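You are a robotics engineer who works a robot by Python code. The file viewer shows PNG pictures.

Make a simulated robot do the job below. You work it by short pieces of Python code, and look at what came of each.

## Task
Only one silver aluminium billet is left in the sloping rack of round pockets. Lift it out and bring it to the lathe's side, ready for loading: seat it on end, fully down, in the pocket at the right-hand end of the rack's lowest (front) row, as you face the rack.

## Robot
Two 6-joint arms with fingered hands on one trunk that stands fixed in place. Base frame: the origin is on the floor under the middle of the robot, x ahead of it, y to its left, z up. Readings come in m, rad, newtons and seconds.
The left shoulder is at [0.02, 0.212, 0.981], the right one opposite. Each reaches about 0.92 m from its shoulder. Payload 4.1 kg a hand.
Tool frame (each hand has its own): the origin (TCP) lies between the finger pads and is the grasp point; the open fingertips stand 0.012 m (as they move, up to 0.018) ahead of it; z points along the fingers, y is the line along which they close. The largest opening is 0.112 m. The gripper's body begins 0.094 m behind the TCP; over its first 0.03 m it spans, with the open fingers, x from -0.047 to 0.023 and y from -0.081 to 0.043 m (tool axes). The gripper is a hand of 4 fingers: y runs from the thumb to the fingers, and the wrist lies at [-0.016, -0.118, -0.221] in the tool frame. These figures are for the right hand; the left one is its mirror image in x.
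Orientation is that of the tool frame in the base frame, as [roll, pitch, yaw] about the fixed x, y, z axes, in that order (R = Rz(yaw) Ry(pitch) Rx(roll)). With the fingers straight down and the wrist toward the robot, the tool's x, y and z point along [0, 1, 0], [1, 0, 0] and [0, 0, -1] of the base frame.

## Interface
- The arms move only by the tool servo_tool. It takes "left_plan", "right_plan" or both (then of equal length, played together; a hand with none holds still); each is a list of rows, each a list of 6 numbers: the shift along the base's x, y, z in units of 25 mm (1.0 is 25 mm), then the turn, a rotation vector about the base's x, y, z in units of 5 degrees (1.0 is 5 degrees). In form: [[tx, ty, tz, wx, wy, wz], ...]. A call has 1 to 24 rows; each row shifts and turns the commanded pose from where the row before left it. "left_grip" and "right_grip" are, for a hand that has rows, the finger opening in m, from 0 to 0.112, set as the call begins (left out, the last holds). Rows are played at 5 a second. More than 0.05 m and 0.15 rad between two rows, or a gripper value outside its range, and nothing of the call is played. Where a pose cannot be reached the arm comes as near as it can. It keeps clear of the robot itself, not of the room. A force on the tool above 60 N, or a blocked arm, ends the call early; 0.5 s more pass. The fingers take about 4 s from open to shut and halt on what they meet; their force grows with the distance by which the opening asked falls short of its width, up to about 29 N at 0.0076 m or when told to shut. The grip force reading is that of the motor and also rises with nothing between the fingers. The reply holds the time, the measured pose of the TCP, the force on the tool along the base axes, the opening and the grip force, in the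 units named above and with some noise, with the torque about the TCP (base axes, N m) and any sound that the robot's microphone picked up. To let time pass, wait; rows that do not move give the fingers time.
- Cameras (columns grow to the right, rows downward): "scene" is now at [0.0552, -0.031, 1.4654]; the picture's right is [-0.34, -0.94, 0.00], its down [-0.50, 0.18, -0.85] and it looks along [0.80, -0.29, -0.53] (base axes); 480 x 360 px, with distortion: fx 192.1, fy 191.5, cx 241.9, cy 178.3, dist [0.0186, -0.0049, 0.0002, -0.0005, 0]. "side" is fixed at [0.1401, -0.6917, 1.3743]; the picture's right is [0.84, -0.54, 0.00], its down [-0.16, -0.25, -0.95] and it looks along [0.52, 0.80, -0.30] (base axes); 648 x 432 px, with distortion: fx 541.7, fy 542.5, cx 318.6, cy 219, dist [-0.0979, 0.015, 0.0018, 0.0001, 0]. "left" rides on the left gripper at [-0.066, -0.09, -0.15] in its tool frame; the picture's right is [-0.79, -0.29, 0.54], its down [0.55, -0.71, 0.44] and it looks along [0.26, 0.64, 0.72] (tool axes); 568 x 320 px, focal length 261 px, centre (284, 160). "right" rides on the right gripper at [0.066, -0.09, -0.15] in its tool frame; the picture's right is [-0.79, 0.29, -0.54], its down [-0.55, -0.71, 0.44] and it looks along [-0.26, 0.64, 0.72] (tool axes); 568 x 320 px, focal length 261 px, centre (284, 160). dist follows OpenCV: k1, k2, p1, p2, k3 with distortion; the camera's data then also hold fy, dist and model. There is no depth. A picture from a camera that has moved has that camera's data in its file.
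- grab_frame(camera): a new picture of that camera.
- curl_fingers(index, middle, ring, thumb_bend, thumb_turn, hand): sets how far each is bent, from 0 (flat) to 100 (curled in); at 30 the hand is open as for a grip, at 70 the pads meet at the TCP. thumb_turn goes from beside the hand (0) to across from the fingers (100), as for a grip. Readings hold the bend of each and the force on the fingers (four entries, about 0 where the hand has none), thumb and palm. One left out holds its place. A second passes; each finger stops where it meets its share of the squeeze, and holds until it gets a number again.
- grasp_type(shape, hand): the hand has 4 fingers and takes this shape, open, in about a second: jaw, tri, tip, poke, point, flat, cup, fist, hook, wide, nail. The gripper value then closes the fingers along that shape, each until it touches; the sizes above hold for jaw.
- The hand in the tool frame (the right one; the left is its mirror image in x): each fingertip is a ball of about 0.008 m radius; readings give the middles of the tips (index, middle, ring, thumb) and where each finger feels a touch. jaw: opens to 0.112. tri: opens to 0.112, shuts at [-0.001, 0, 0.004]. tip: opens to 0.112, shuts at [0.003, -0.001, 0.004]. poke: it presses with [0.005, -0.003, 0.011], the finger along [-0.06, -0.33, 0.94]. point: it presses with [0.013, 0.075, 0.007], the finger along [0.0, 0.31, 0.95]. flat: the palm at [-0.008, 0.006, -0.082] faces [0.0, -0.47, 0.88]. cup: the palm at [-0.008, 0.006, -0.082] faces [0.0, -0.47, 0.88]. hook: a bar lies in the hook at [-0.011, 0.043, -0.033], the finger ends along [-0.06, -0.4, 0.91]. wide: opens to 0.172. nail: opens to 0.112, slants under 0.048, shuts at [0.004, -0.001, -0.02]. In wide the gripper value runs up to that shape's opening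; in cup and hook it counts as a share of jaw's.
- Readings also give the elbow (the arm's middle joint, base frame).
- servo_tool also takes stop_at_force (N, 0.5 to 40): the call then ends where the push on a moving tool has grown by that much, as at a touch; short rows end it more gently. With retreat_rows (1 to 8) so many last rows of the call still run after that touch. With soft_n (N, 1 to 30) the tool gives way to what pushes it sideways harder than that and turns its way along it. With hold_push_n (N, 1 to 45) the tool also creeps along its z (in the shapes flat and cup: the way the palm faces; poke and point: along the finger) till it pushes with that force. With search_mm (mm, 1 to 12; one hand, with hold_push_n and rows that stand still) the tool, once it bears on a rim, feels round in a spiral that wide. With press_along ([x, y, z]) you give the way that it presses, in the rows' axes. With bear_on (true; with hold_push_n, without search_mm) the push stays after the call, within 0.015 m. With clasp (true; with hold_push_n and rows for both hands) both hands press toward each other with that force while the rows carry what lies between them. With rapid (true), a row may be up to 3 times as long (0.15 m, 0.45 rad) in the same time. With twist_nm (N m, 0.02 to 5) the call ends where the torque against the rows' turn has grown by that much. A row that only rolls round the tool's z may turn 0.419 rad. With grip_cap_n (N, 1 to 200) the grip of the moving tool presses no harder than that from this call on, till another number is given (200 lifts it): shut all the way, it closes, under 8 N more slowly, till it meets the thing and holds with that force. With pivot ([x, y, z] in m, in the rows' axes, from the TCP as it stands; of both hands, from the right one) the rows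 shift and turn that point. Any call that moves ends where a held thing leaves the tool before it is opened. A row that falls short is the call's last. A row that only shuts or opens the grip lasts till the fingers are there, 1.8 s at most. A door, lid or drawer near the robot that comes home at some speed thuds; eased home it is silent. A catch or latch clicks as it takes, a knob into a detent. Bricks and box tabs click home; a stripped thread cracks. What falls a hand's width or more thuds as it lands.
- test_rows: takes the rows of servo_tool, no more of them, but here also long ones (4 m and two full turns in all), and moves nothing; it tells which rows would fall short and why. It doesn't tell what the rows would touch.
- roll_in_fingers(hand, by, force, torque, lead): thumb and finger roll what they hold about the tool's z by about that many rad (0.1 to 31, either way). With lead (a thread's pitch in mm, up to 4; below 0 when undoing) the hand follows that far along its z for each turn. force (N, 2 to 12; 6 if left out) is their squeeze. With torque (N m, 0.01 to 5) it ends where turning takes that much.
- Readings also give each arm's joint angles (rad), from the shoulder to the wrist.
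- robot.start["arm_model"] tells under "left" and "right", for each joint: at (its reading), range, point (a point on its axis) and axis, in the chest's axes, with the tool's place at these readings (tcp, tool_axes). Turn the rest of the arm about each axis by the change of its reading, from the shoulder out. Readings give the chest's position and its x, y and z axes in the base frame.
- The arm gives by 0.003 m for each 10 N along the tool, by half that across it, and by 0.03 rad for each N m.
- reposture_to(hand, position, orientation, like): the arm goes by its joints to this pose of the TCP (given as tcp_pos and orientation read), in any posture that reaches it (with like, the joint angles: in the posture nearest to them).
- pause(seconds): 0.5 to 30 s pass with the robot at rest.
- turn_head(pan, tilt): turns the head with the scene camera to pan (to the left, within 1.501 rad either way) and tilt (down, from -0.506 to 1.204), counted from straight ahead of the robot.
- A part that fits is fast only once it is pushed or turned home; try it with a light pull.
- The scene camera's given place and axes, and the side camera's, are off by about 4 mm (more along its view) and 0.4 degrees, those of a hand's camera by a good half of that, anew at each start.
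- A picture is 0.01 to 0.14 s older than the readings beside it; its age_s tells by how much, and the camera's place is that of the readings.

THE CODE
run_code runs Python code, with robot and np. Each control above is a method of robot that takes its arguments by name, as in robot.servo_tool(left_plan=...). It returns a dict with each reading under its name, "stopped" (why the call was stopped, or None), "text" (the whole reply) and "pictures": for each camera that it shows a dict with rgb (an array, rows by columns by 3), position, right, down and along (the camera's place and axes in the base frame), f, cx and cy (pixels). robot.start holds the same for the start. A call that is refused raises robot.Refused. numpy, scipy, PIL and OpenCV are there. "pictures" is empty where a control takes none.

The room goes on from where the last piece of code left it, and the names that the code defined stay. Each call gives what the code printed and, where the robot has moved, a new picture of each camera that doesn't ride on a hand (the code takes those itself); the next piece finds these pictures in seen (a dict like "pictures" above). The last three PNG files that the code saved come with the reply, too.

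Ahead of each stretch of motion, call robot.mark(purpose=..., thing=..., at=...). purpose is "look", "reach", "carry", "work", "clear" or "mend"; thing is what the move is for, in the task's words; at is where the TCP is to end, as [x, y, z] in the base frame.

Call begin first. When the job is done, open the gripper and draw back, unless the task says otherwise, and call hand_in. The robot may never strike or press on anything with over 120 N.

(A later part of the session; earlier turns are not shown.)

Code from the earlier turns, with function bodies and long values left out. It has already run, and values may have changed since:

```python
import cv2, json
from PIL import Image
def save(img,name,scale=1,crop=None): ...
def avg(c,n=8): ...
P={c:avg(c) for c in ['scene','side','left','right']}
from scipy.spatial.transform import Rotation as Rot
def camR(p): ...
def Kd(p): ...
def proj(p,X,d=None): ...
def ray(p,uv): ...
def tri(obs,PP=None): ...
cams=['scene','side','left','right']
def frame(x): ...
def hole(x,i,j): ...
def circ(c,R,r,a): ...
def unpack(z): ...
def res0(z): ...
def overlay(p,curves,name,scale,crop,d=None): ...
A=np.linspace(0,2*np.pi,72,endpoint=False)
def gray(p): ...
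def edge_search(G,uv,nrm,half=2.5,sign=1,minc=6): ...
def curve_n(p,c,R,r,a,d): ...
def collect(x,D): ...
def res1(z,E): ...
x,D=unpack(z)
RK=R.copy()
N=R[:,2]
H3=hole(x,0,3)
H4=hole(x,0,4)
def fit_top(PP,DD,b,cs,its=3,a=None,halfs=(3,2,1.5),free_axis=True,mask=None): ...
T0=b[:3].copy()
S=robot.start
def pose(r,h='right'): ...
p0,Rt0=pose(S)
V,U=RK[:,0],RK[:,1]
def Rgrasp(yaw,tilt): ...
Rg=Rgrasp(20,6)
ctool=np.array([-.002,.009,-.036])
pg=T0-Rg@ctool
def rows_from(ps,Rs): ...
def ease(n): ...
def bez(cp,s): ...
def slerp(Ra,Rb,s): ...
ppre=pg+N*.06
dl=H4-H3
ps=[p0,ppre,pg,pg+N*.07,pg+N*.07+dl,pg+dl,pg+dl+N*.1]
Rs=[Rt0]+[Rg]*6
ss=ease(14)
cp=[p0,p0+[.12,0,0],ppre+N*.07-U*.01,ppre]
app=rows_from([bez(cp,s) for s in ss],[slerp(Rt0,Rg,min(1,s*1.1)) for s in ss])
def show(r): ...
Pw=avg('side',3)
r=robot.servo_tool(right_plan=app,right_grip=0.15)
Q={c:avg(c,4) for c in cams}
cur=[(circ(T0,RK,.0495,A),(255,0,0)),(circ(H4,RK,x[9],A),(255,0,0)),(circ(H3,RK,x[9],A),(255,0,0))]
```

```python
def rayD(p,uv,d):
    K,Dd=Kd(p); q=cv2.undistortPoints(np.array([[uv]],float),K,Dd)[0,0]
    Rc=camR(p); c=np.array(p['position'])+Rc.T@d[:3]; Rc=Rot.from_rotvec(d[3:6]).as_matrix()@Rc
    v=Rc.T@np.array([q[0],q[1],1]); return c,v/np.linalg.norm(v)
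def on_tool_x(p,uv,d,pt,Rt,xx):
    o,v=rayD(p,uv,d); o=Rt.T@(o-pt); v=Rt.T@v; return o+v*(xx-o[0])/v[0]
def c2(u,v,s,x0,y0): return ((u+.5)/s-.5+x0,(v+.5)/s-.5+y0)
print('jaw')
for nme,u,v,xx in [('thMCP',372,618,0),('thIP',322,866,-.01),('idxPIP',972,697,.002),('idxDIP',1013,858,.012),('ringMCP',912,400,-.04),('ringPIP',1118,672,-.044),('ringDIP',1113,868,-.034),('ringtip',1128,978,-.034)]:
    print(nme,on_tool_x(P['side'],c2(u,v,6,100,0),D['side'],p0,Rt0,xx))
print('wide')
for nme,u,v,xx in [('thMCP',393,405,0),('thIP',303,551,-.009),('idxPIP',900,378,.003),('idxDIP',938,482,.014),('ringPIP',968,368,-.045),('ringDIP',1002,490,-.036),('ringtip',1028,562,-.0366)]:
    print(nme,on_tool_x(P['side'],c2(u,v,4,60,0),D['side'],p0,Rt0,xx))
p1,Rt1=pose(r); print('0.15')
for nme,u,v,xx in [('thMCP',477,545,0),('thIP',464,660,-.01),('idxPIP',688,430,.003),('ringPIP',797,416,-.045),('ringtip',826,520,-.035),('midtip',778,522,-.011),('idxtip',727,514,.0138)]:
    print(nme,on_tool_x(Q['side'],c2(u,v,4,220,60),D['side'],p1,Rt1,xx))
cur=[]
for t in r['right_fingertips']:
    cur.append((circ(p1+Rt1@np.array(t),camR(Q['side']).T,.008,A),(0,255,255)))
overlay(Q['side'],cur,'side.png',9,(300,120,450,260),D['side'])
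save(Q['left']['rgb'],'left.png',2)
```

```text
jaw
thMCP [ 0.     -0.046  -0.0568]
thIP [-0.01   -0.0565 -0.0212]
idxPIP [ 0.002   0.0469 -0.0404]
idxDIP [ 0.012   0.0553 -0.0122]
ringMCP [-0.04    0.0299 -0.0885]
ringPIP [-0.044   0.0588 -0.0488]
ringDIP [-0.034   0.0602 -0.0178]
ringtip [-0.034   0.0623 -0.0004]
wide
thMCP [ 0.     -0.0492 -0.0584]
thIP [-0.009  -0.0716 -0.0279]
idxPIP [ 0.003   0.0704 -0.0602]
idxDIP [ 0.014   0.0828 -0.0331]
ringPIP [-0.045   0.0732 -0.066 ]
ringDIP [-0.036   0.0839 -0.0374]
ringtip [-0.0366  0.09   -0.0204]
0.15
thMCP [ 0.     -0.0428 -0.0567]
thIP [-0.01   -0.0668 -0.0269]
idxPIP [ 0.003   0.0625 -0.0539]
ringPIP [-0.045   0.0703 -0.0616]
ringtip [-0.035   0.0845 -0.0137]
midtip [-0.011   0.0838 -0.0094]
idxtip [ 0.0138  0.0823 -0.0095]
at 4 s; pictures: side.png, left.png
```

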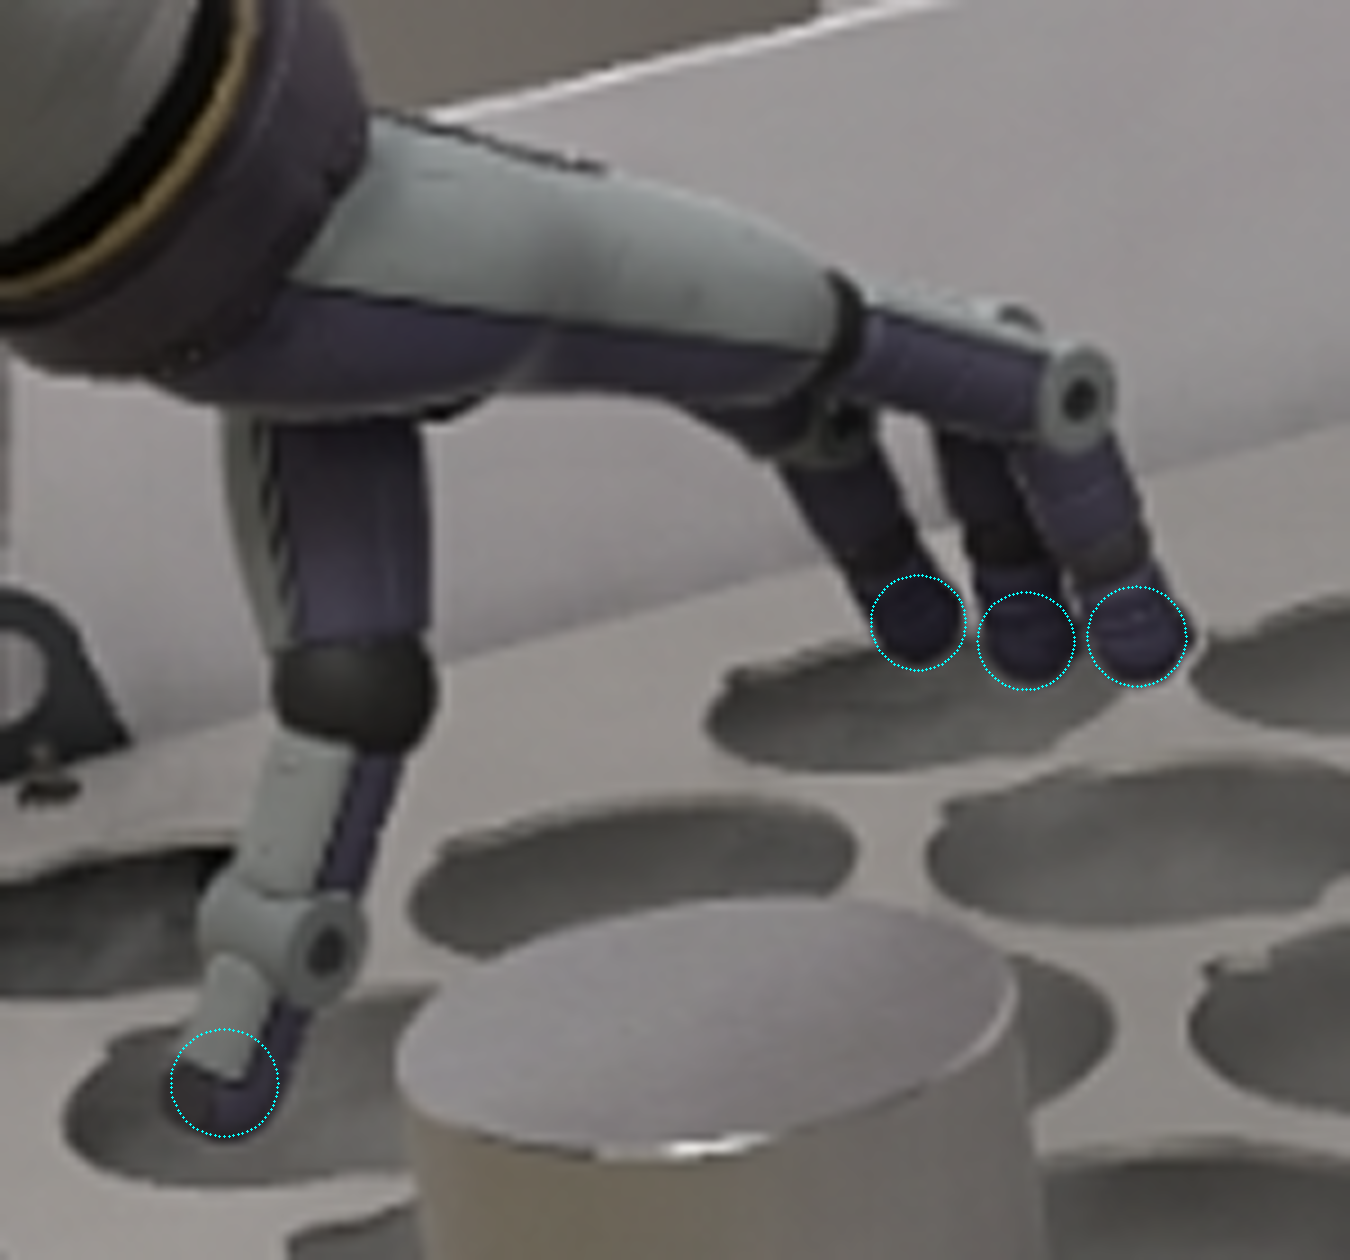

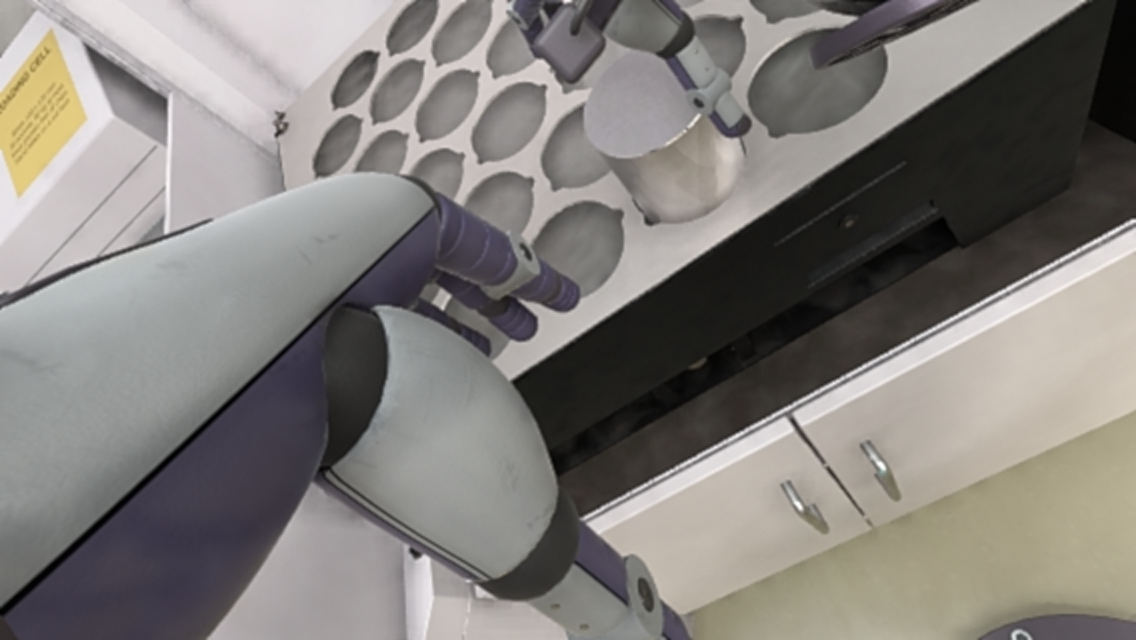

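```python
Rg=Rgrasp(20,3); ctool=np.array([-.007,.007,-.025]); pg=T0-Rg@ctool; print(pg)
robot.mark(purpose='reach',thing='silver aluminium billet',at=[float(v) for v in pg])
p1,Rt1=pose(r); ss=ease(7)
rows=rows_from([p1+(pg-p1)*s for s in ss],[slerp(Rt1,Rg,s) for s in ss])
r=robot.servo_tool(right_plan=rows,right_grip=0.14); show(r)
Q={c:avg(c,4) for c in cams}
cur=[(circ(T0,RK,.0495,A),(255,0,0))]
overlay(Q['right'],cur,'right.png',2,(0,0,568,320),D['right'])
overlay(Q['side'],cur,'side.png',7,(290,140,470,320),D['side'])
```

```text
[ 0.6108 -0.1088  1.0885]
t 5.7 stopped None
  right_tcp_pos [0.6102, -0.1115, 1.0899]
  right_orientation [2.919, 0.062, 1.649]
  right_ft_force [-0.2, -0.7, 0.6]
  right_ft_torque [0.02, -0.02, 0.0]
  right_finger_gap 0.1398
  right_grasp_force 0.1
  right_shape wide
  right_bend [23.0, 23.0, 22.0, 0.0, 100.0]
  right_finger forces [0.0, 0.0, 0.0, 0.0, 0.1, 0.0]
  right_fingertips [[0.0128, 0.0764, -0.0052], [-0.0109, 0.0771, -0.003], [-0.0359, 0.0786, -0.0086], [-0.0002, -0.078, -0.0062]]
  right_joint angles [-0.443, 0.394, 0.0, 1.77, -1.251, 0.567, 1.145]
  right_elbow [0.1805, -0.2546, 1.3149]
  tcp in rack frame from grasp pose [ 0.0004 -0.0028  0.0013] rot err (tool axes, deg) [-0.1964 -0.0734 -0.013 ]
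at 6 s; pictures: scene, side, right.png, side.png
```

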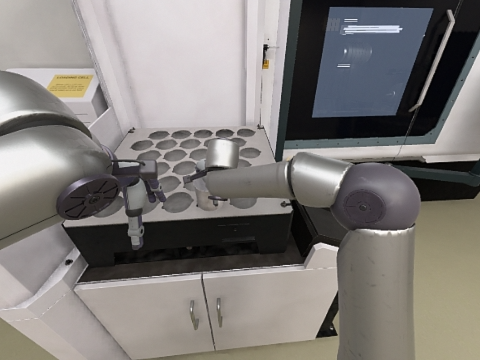

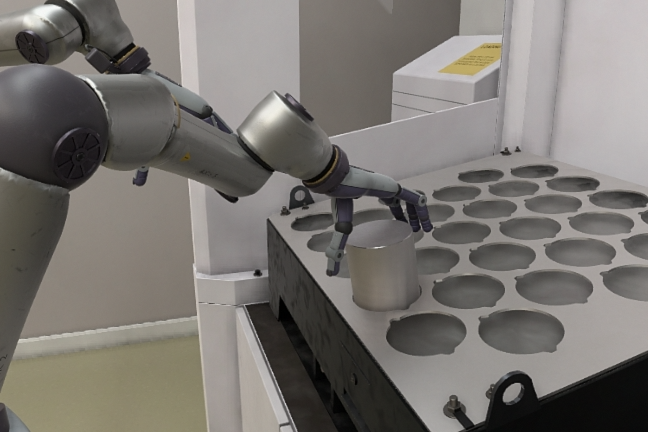

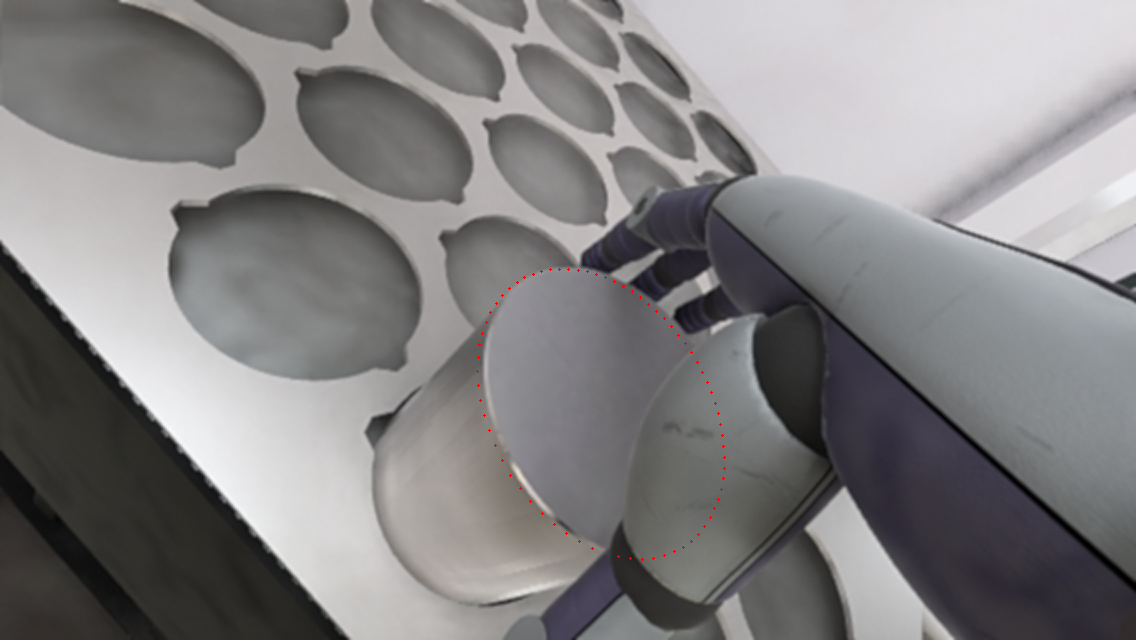

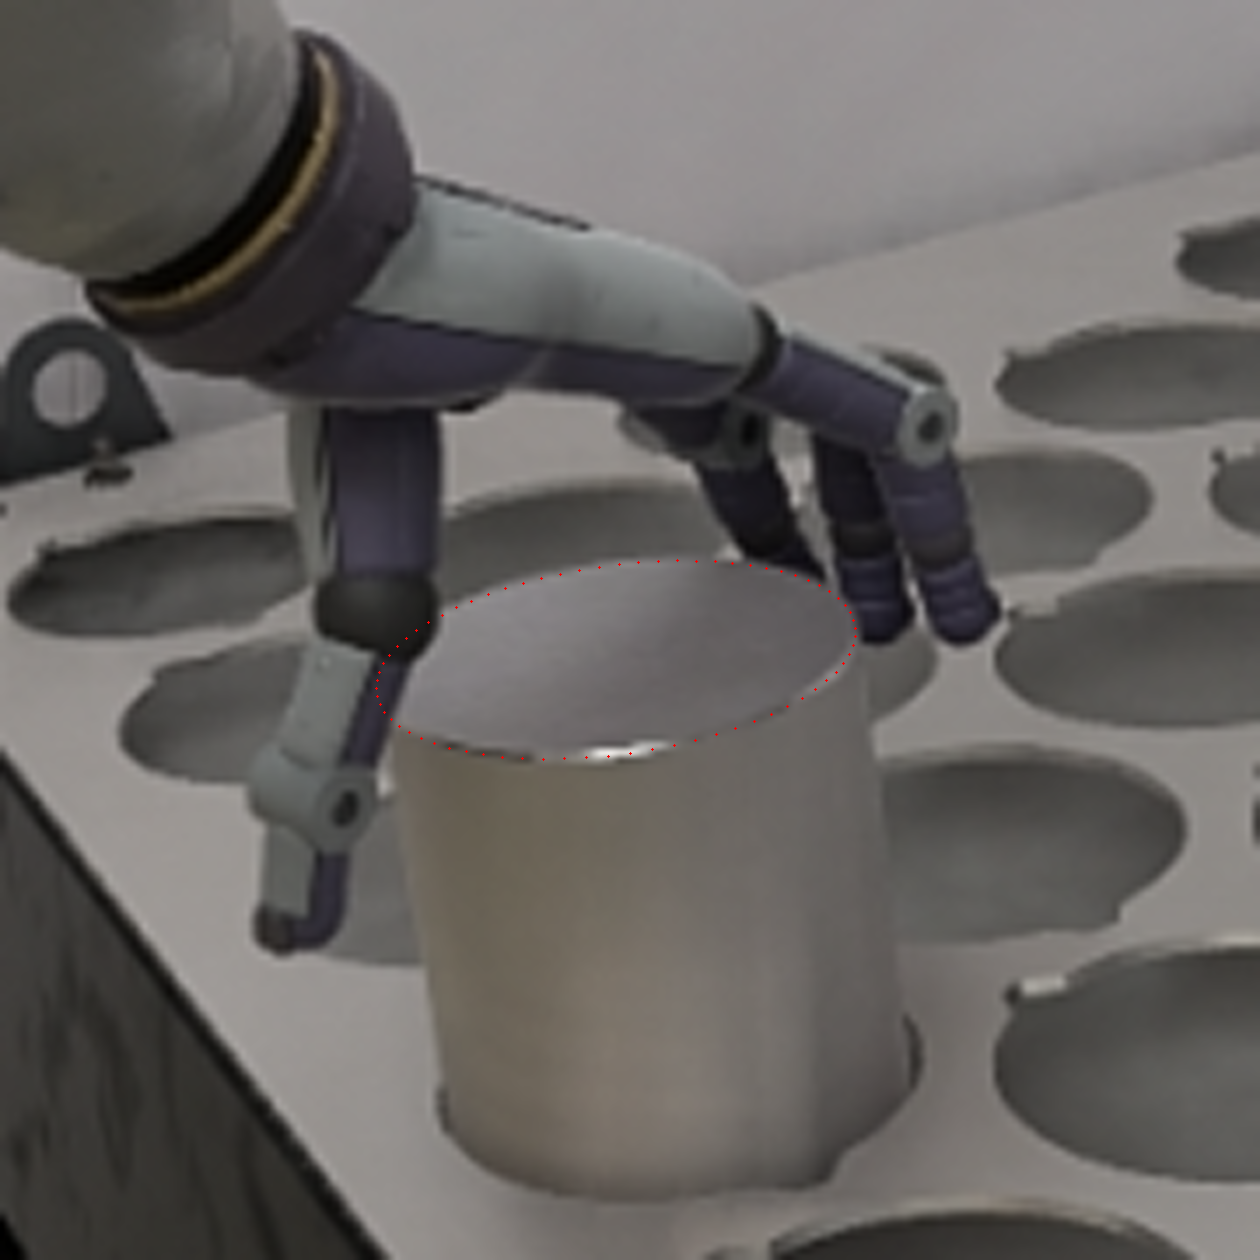

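```python
Q0=Q; r_open=r
r=robot.servo_tool(right_plan=[[0]*6],right_grip=0.0); show(r); print(r['text'])
Q={c:avg(c,4) for c in cams}
overlay(Q['right'],cur,'right.png',2,(0,0,568,320),D['right'])
overlay(Q['side'],cur,'side.png',7,(290,140,470,320),D['side'])
```

```text
t 9.0 stopped None
  right_tcp_pos [0.6114, -0.1103, 1.0907]
  right_orientation [2.916, 0.057, 1.649]
  right_ft_force [4.8, 0.6, 1.1]
  right_mean force [1.25, 0.18, 0.37]
  right_ft_torque [0.22, -0.33, 0.02]
  right_finger_gap 0.0959
  right_grasp_force 28.9
  right_shape wide
  right_bend [28.0, 32.0, 35.0, 42.0, 99.0]
  right_finger forces [27.5, 12.1, 0.8, 0.0, 30.7, 0.0]
  right_fingertips [[0.0119, 0.0686, 0.0016], [-0.0113, 0.0611, 0.0043], [-0.0333, 0.0561, 0.0012], [-0.0002, -0.0491, 0.0026]]
  right_touch [[0.0109, 0.0553, -0.021], [-0.0107, 0.0566, 0.0042], [-0.0301, 0.0507, -0.0188], [-0.0012, -0.0429, 0.0039]]
  right_joint angles [-0.445, 0.396, 0.0, 1.765, -1.246, 0.567, 1.143]
  right_elbow [0.1823, -0.253, 1.3166]
  tcp in rack frame from grasp pose [ 0.0013 -0.0013  0.002 ] rot err (tool axes, deg) [-0.3683  0.2061  0.0501]
t: 9.0
left_tcp_pos: [0.3901, 0.0471, 1.198]
left_orientation: [-3.141, 0.001, 1.321]
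left_ft_force: [0.7, -0.2, 0.2]
left_mean force: [0.08, -0.05, -0.01]
left_ft_torque: [0.0, 0.01, 0.0]
left_finger_gap: 0.1117
left_grasp_force: 0.0
left_shape: jaw
left_bend: [30.0, 30.0, 30.0, 30.0, 97.0]
left_finger forces: [0.0, 0.0, 0.0, 0.1, 0.2, 0.0]
left_fingertips: [[-0.0119, 0.0634, 0.0034], [0.0111, 0.0636, 0.0041], [0.0338, 0.0644, 0.0004], [0.0002, -0.0641, 0.0018]]
left_joint angles: [-0.929, 0.106, 0.0, 1.707, -0.649, 1.129, 0.791]
left_elbow: [0.0651, 0.2804, 1.3437]
right_tcp_pos: [0.6114, -0.1103, 1.0907]
right_orientation: [2.916, 0.057, 1.649]
right_ft_force: [4.8, 0.6, 1.1]
right_mean force: [1.25, 0.18, 0.37]
right_ft_torque: [0.22, -0.33, 0.02]
right_finger_gap: 0.0959
right_grasp_force: 28.9
right_shape: wide
right_bend: [28.0, 32.0, 35.0, 42.0, 99.0]
right_finger forces: [27.5, 12.1, 0.8, 0.0, 30.7, 0.0]
right_fingertips: [[0.0119, 0.0686, 0.0016], [-0.0113, 0.0611, 0.0043], [-0.0333, 0.0561, 0.0012], [-0.0002, -0.0491, 0.0026]]
right_touch: [[0.0109, 0.0553, -0.021], [-0.0107, 0.0566, 0.0042], [-0.0301, 0.0507, -0.0188], [-0.0012, -0.0429, 0.0039]]
right_joint angles: [-0.445, 0.396, 0.0, 1.765, -1.246, 0.567, 1.143]
right_elbow: [0.1823, -0.253, 1.3166]
right joints allow a turn about the tool's z of: [0.698, -0.175]
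chest position: [0.0013, 0.0002, 0.9802]
chest axes: [[1.0, 0.0, -0.0001], [0.0, 1.0, 0.0], [0.0001, 0.0, 1.0]]
head pan, tilt: [-0.349, 0.559]
at 9 s; pictures: scene, side, right.png, side.png
```

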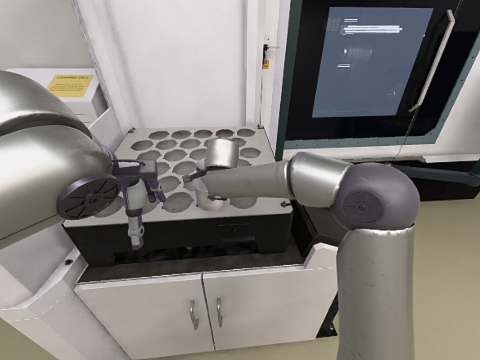

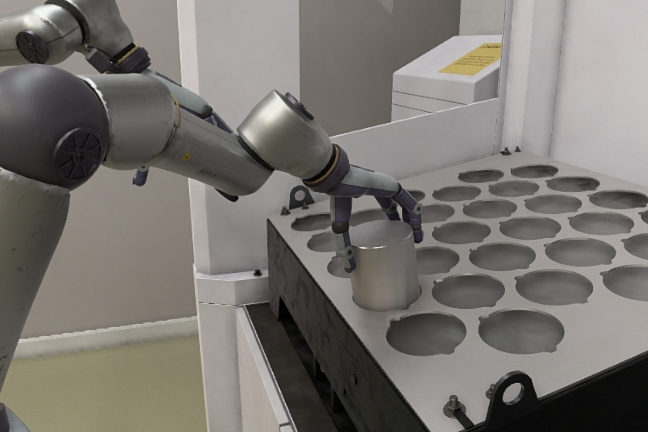

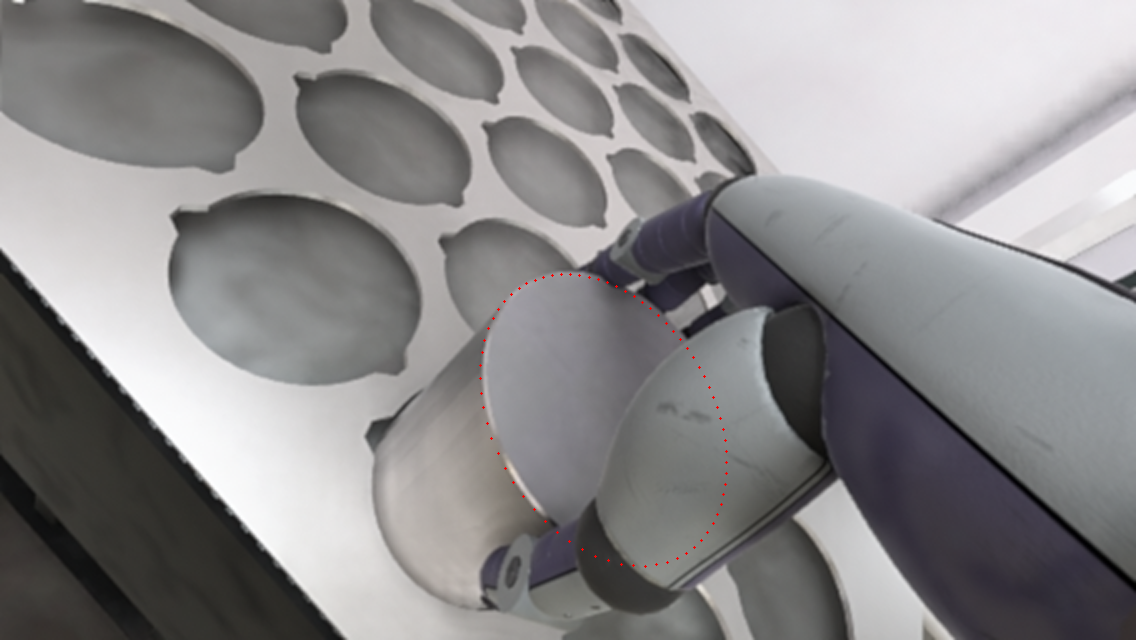

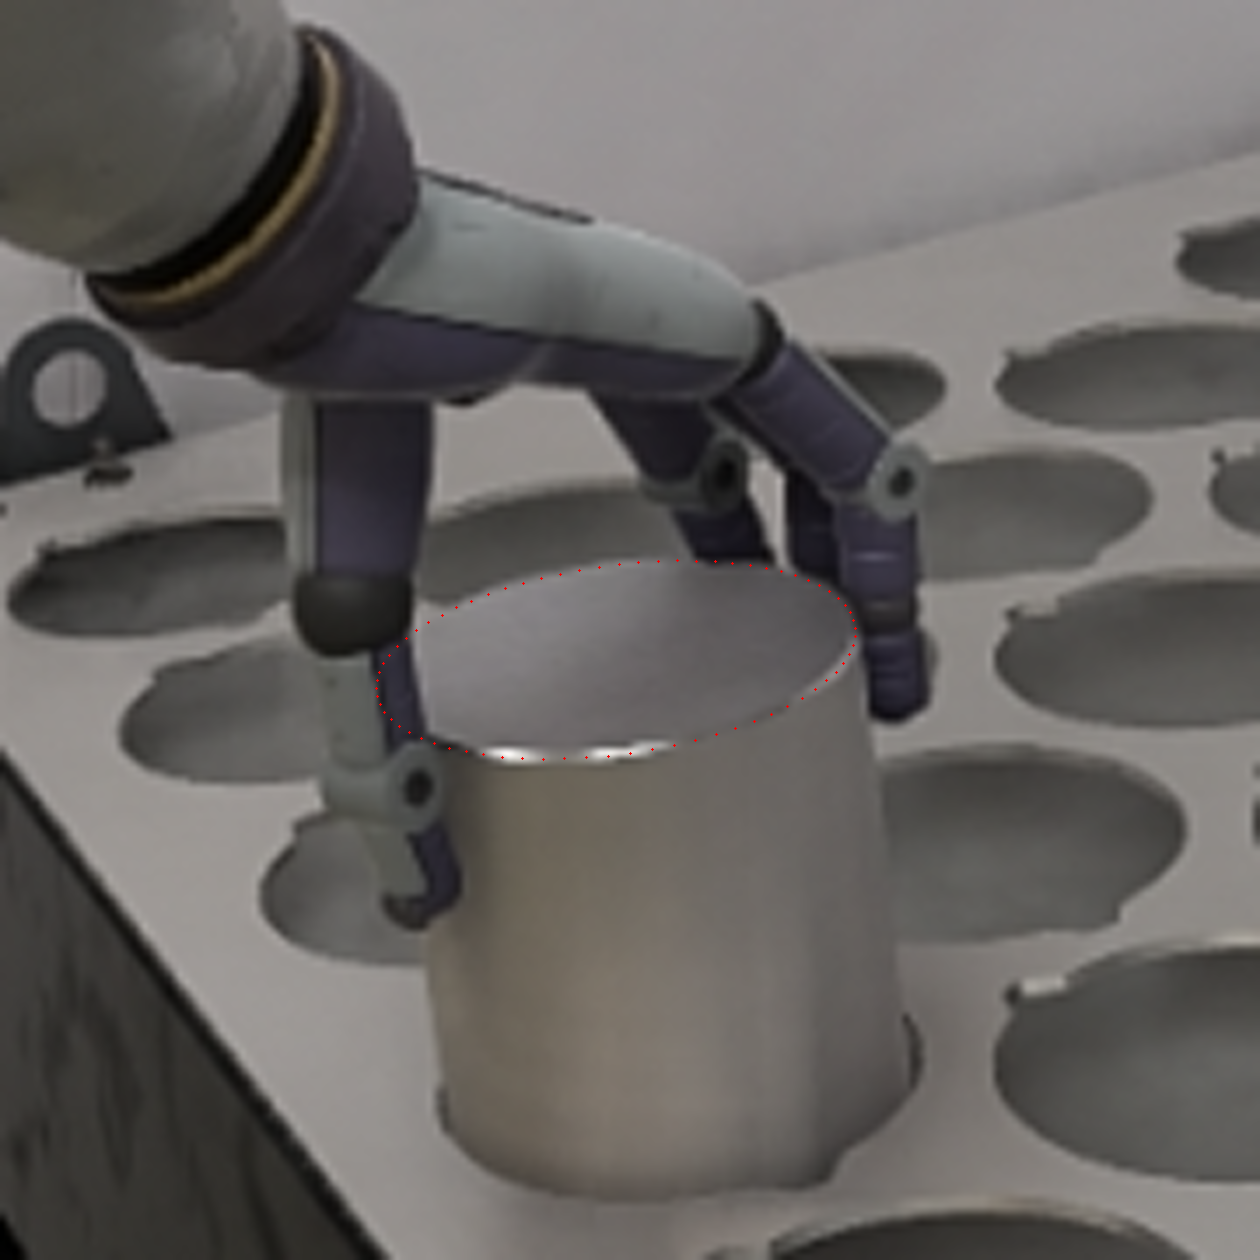

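```python
r_grip=r; Qg=Q
robot.mark(purpose='carry',thing='silver aluminium billet',at=[float(v) for v in pg+dl])
def line(dv,n,rv=(0,0,0),still=0):
    ds=np.diff(ease(n))
    return [list(np.r_[np.array(dv)*d/.025,np.array(rv)*d/np.radians(5)]) for d in ds]+[[0]*6]*still
r=robot.servo_tool(right_plan=line(N*.02,6)); show(r)
Q={c:avg(c,4) for c in cams}
overlay(Q['right'],cur,'right.png',2,(0,0,568,320),D['right'])
overlay(Q['side'],cur,'side.png',7,(290,140,470,320),D['side'])
overlay(Q['left'],cur,'left.png',6,(240,0,480,160),D['left'])
```

```text
t 10.6 stopped None
  right_tcp_pos [0.6084, -0.1097, 1.0955]
  right_orientation [2.938, 0.061, 1.65]
  right_ft_force [3.9, -0.7, -23.8]
  right_ft_torque [0.08, -0.02, 0.01]
  right_finger_gap 0.0885
  right_grasp_force 28.9
  right_shape wide
  right_bend [29.0, 33.0, 37.0, 48.0, 98.0]
  right_finger forces [22.8, 11.2, 2.0, 0.0, 36.1, 0.0]
  right_fingertips [[0.0122, 0.0651, 0.0034], [-0.0107, 0.0592, 0.004], [-0.0335, 0.054, 0.0001], [0.0005, -0.0499, 0.0028]]
  right_touch [[0.0108, 0.0522, -0.0181], [-0.0104, 0.055, 0.0034], [-0.0296, 0.0488, 0.0007], [0.0001, -0.0439, 0.0032]]
  right_joint angles [-0.463, 0.398, 0.0, 1.73, -1.169, 0.606, 1.07]
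  right_elbow [0.1824, -0.25, 1.3176]
  tcp in rack frame from grasp pose [-0.0008 -0.0015  0.0072] rot err (tool axes, deg) [ 0.8887 -0.0055 -0.0562]
at 11 s; pictures: scene, side, right.png, side.png, left.png
```

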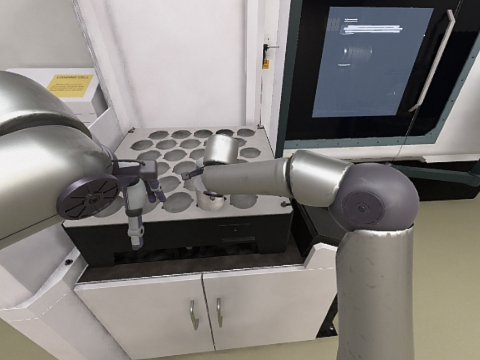

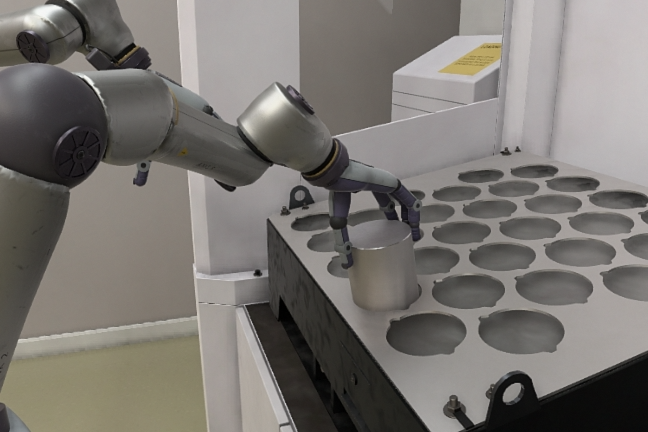

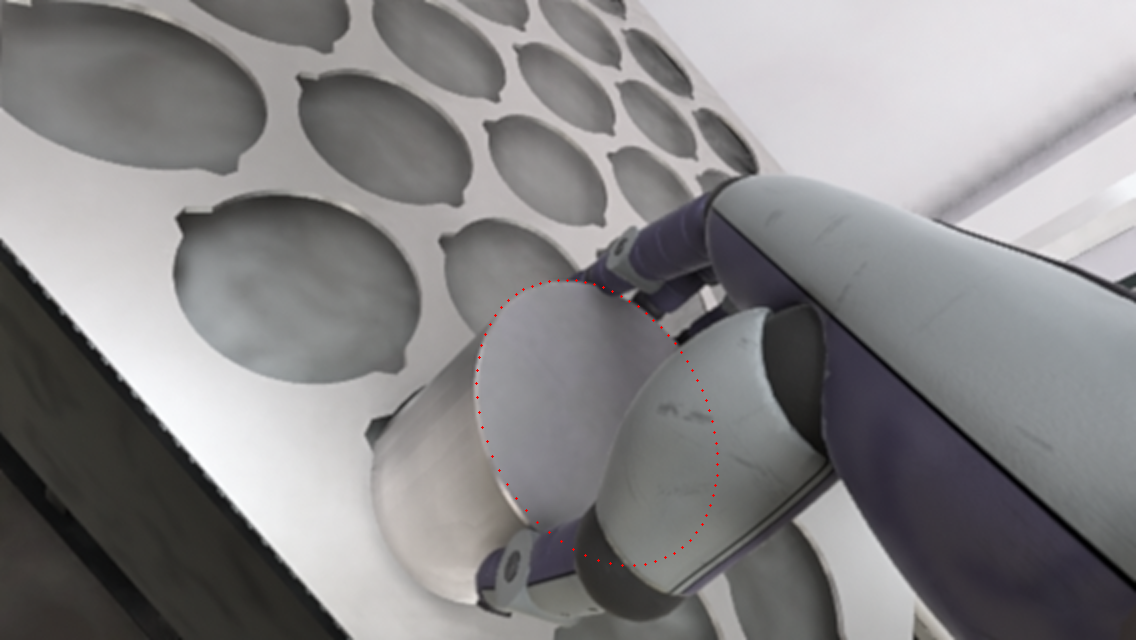

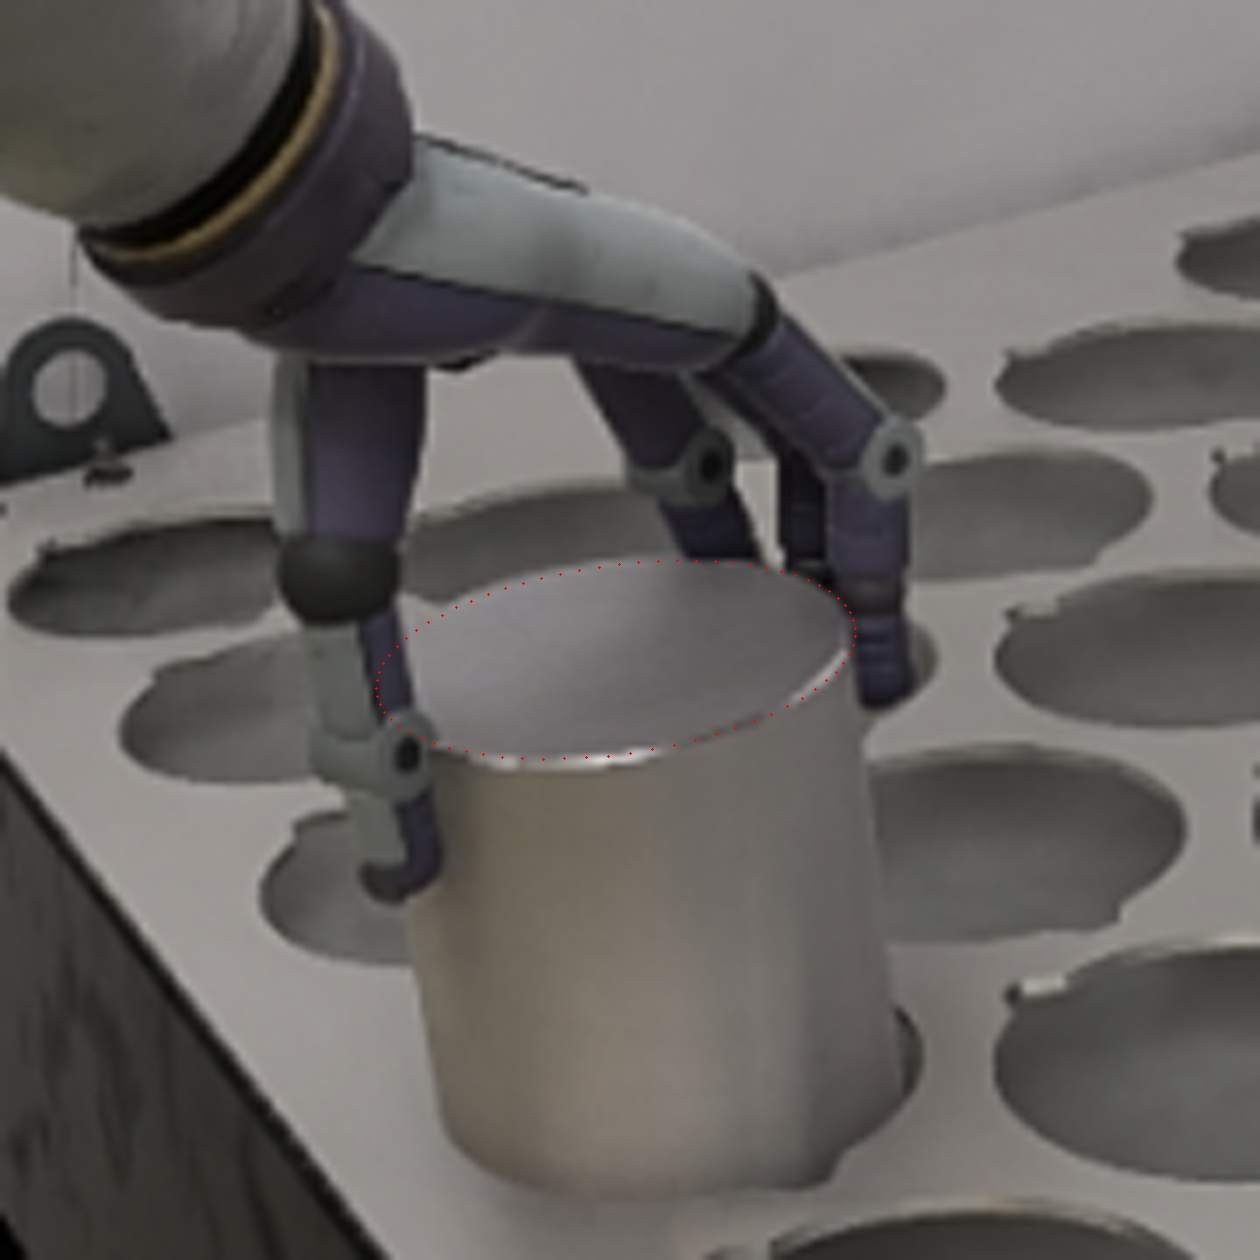

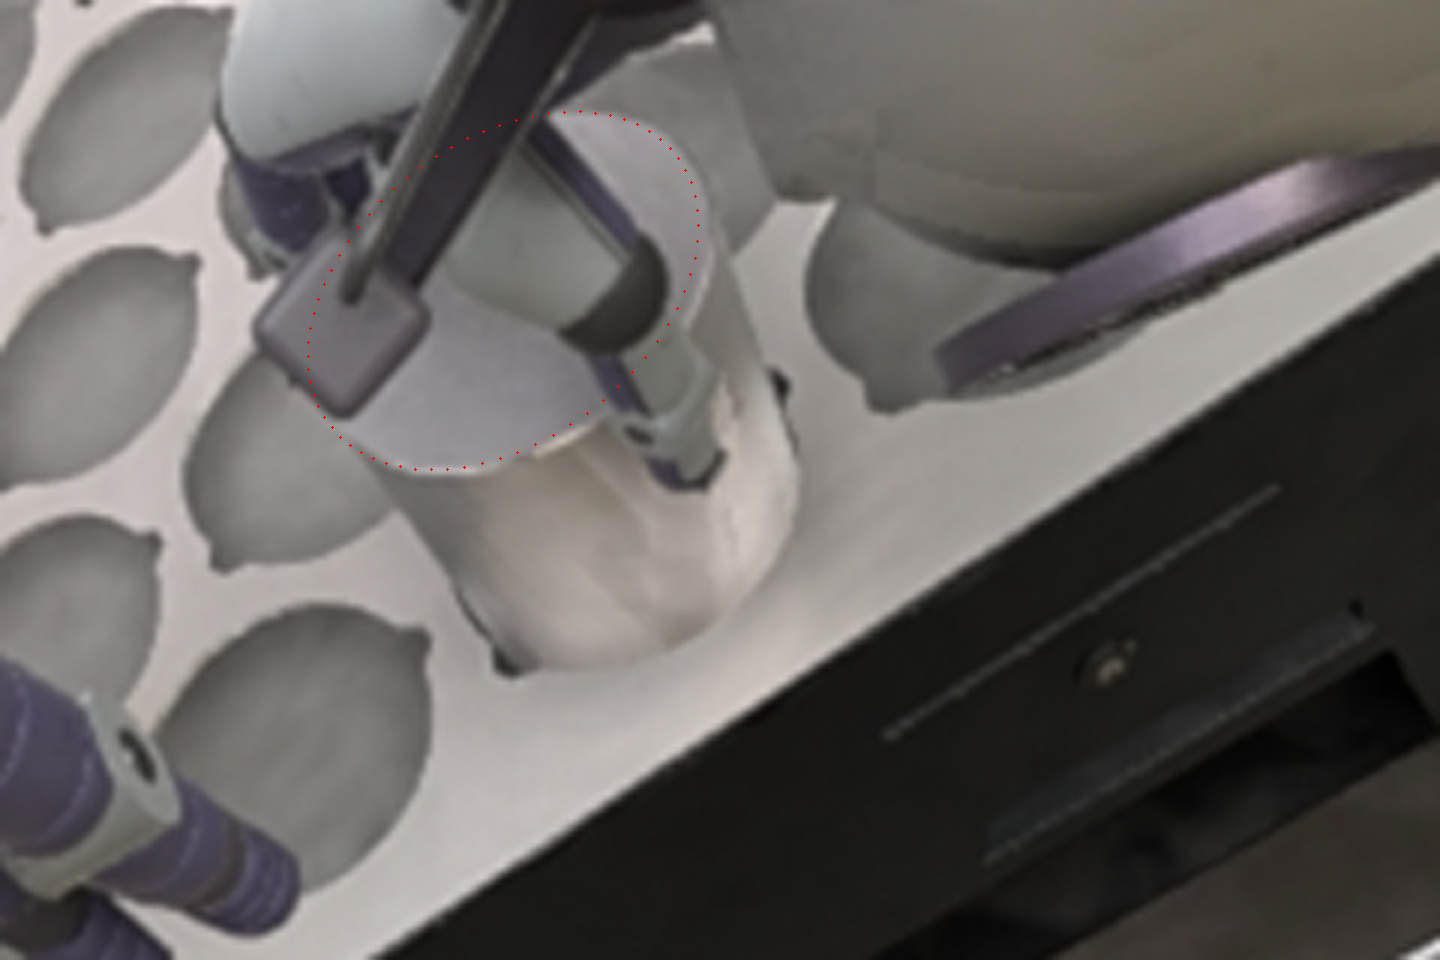

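```python
r_l1=r; Ql1=Q
r=robot.pause(seconds=0.5); show(r)
Q={c:avg(c,4) for c in cams}
overlay(Q['right'],cur,'right.png',2,(0,0,568,320),D['right'])
overlay(Q['side'],cur,'side.png',7,(290,140,470,320),D['side'])
```

```text
t 11.1 stopped None
  right_tcp_pos [0.6085, -0.1087, 1.0963]
  right_orientation [2.939, 0.064, 1.647]
  right_ft_force [3.3, 0.0, -21.2]
  right_mean force [4.5, 0.34, -21.39]
  right_ft_torque [0.02, 0.02, -0.01]
  right_finger_gap 0.0886
  right_grasp_force 28.6
  right_shape wide
  right_bend [30.0, 33.0, 38.0, 48.0, 98.0]
  right_finger forces [24.3, 10.6, 2.2, 0.0, 37.8, 0.0]
  right_fingertips [[0.0119, 0.0647, 0.0034], [-0.0111, 0.0595, 0.0047], [-0.0331, 0.0532, 0.0008], [0.0005, -0.0499, 0.0028]]
  right_touch [[0.0095, 0.0526, -0.0171], [-0.0099, 0.0543, 0.005], [-0.0297, 0.0479, 0.0013], [0.0002, -0.0452, 0.0023]]
  right_joint angles [-0.464, 0.398, 0.0, 1.726, -1.164, 0.609, 1.065]
  right_elbow [0.1824, -0.25, 1.3176]
  tcp in rack frame from grasp pose [-0.0008 -0.0005  0.008 ] rot err (tool axes, deg) [ 0.9567 -0.2095  0.0756]
at 11 s; pictures: scene, side, right.png, side.png
```

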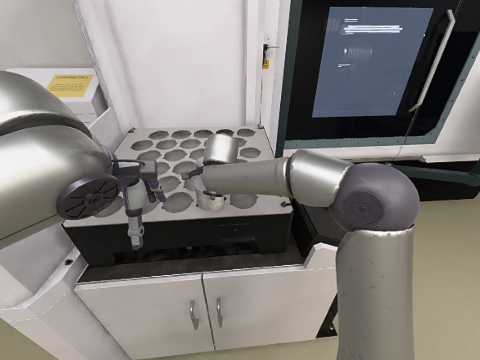

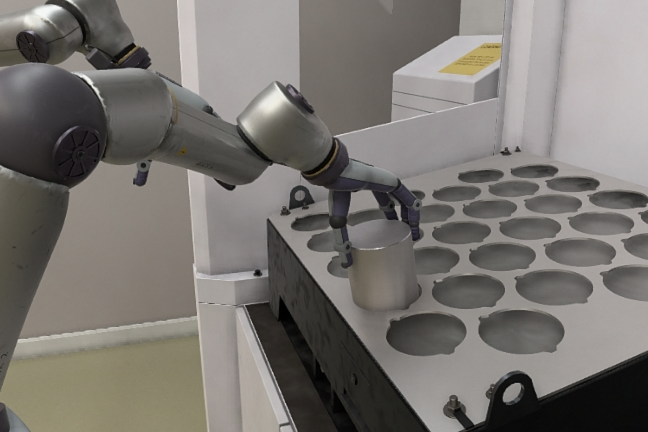

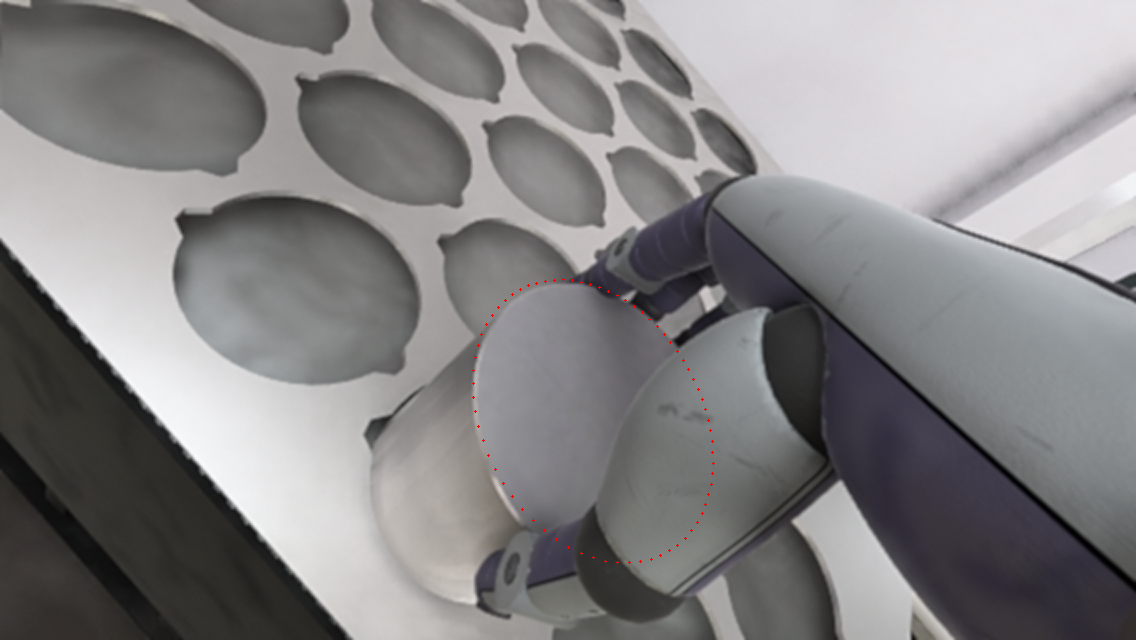

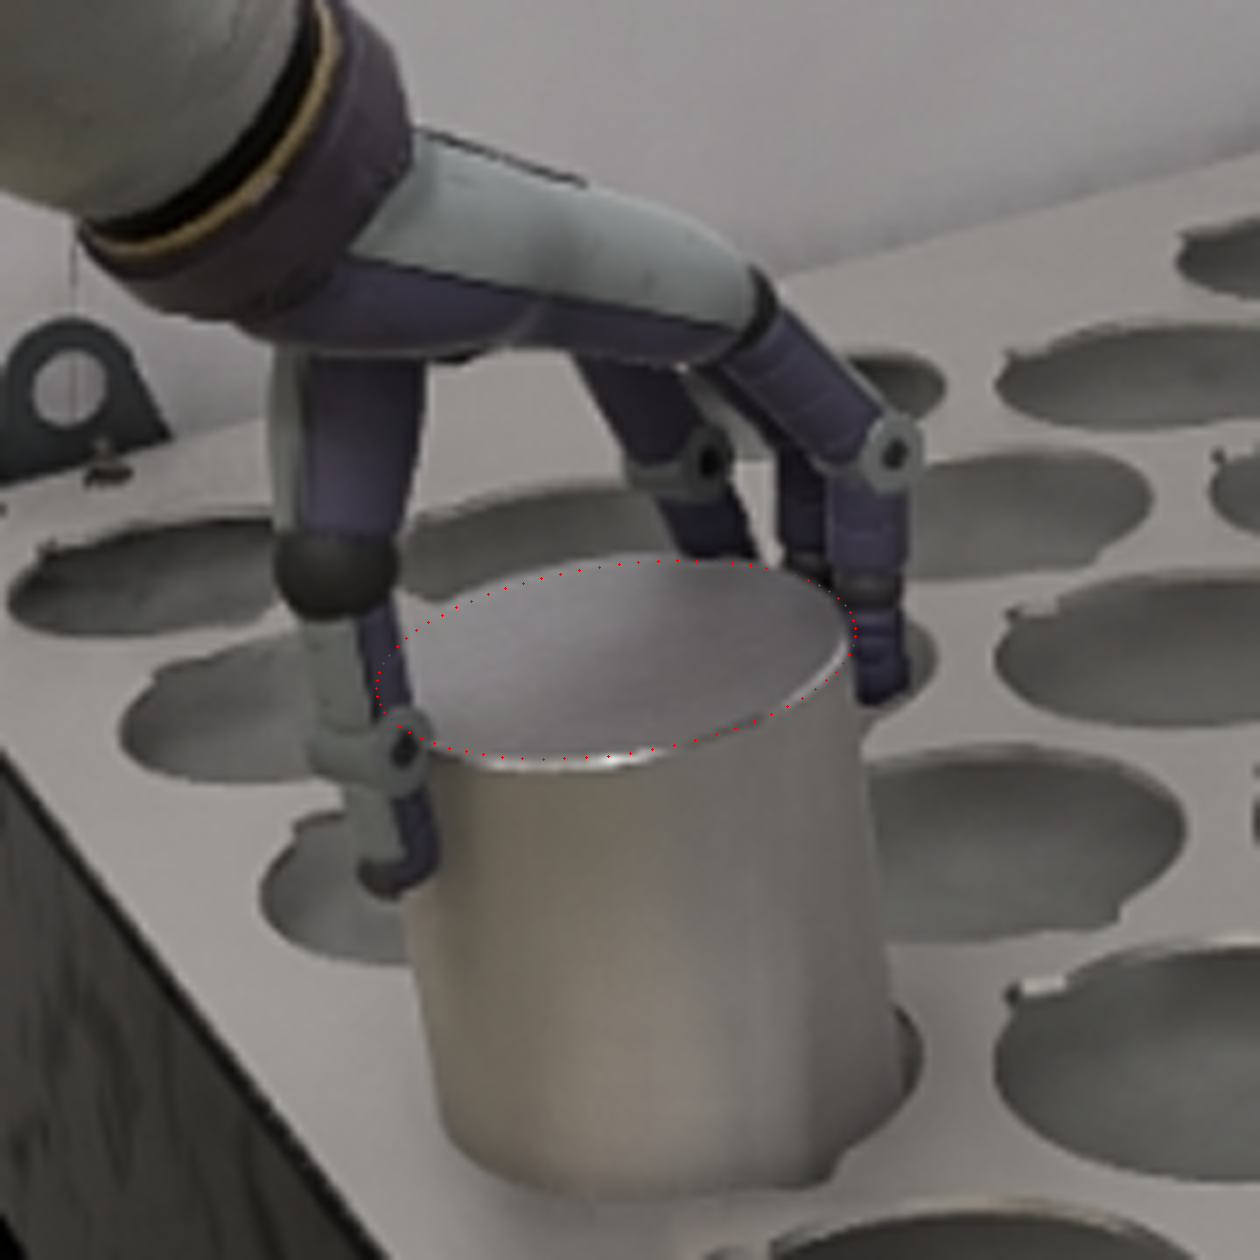

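```python
ims=[]
for q in [Qg,Ql1,Q]:
    ims.append(cv2.resize(np.ascontiguousarray(q['right']['rgb'][110:315,215:350]),None,fx=4,fy=4,interpolation=cv2.INTER_CUBIC))
Image.fromarray(np.hstack(ims)).save('r3.png')
ims=[]
for q in [Qg,Ql1,Q]:
    ims.append(cv2.resize(np.ascontiguousarray(q['side']['rgb'][215:285,325:375]),None,fx=10,fy=10,interpolation=cv2.INTER_CUBIC))
Image.fromarray(np.hstack(ims)).save('s3.png')
for nme,q in [('open',Q0),('grip',Qg),('l1',Ql1),('now',Q)]:
    out=[]
    for uv,n in [((282,138),(0,1)),((240,190),(1,0)),((253,240),(.87,-.5)),((215,198),(.8,.6))]:
        e=edge_search(q['right']['f32'],[np.array(uv,float)],[np.array(n,float)],half=7,sign=0,minc=1)[0]; out.append(None if e is None else np.round(e,1))
    for uv,n in [((385,220),(0,1)),((386,246),(0,1)),((349,285),(1,0)),((415,262),(1,0))]:
        e=edge_search(q['side']['f32'],[np.array(uv,float)],[np.array(n,float)],half=4,sign=0,minc=1)[0]; out.append(None if e is None else np.round(e,1))
    print(nme,*out)
```

```text
open [282.  133.3] [241.5 190. ] [257.8 237.3] [210.  194.2] [385.  219.1] [386.  246.7] [351.3 285. ] [416.4 262. ]
grip [282.  135.4] [240.9 190. ] [256.2 238.2] [209.7 194. ] [385.  219.3] [386.  246.6] [351.3 285. ] [416.3 262. ]
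l1 [282.  140.3] [236.5 190. ] [249.  242.3] None [385.  218.6] [386.  247.6] [349.8 285. ] [415.3 262. ]
now [282.  141.4] [236.3 190. ] [247.3 243.2] None [385.  218.4] [386.  247.6] [349.6 285. ] [414.8 262. ]
at 11 s; pictures: r3.png, s3.png
```

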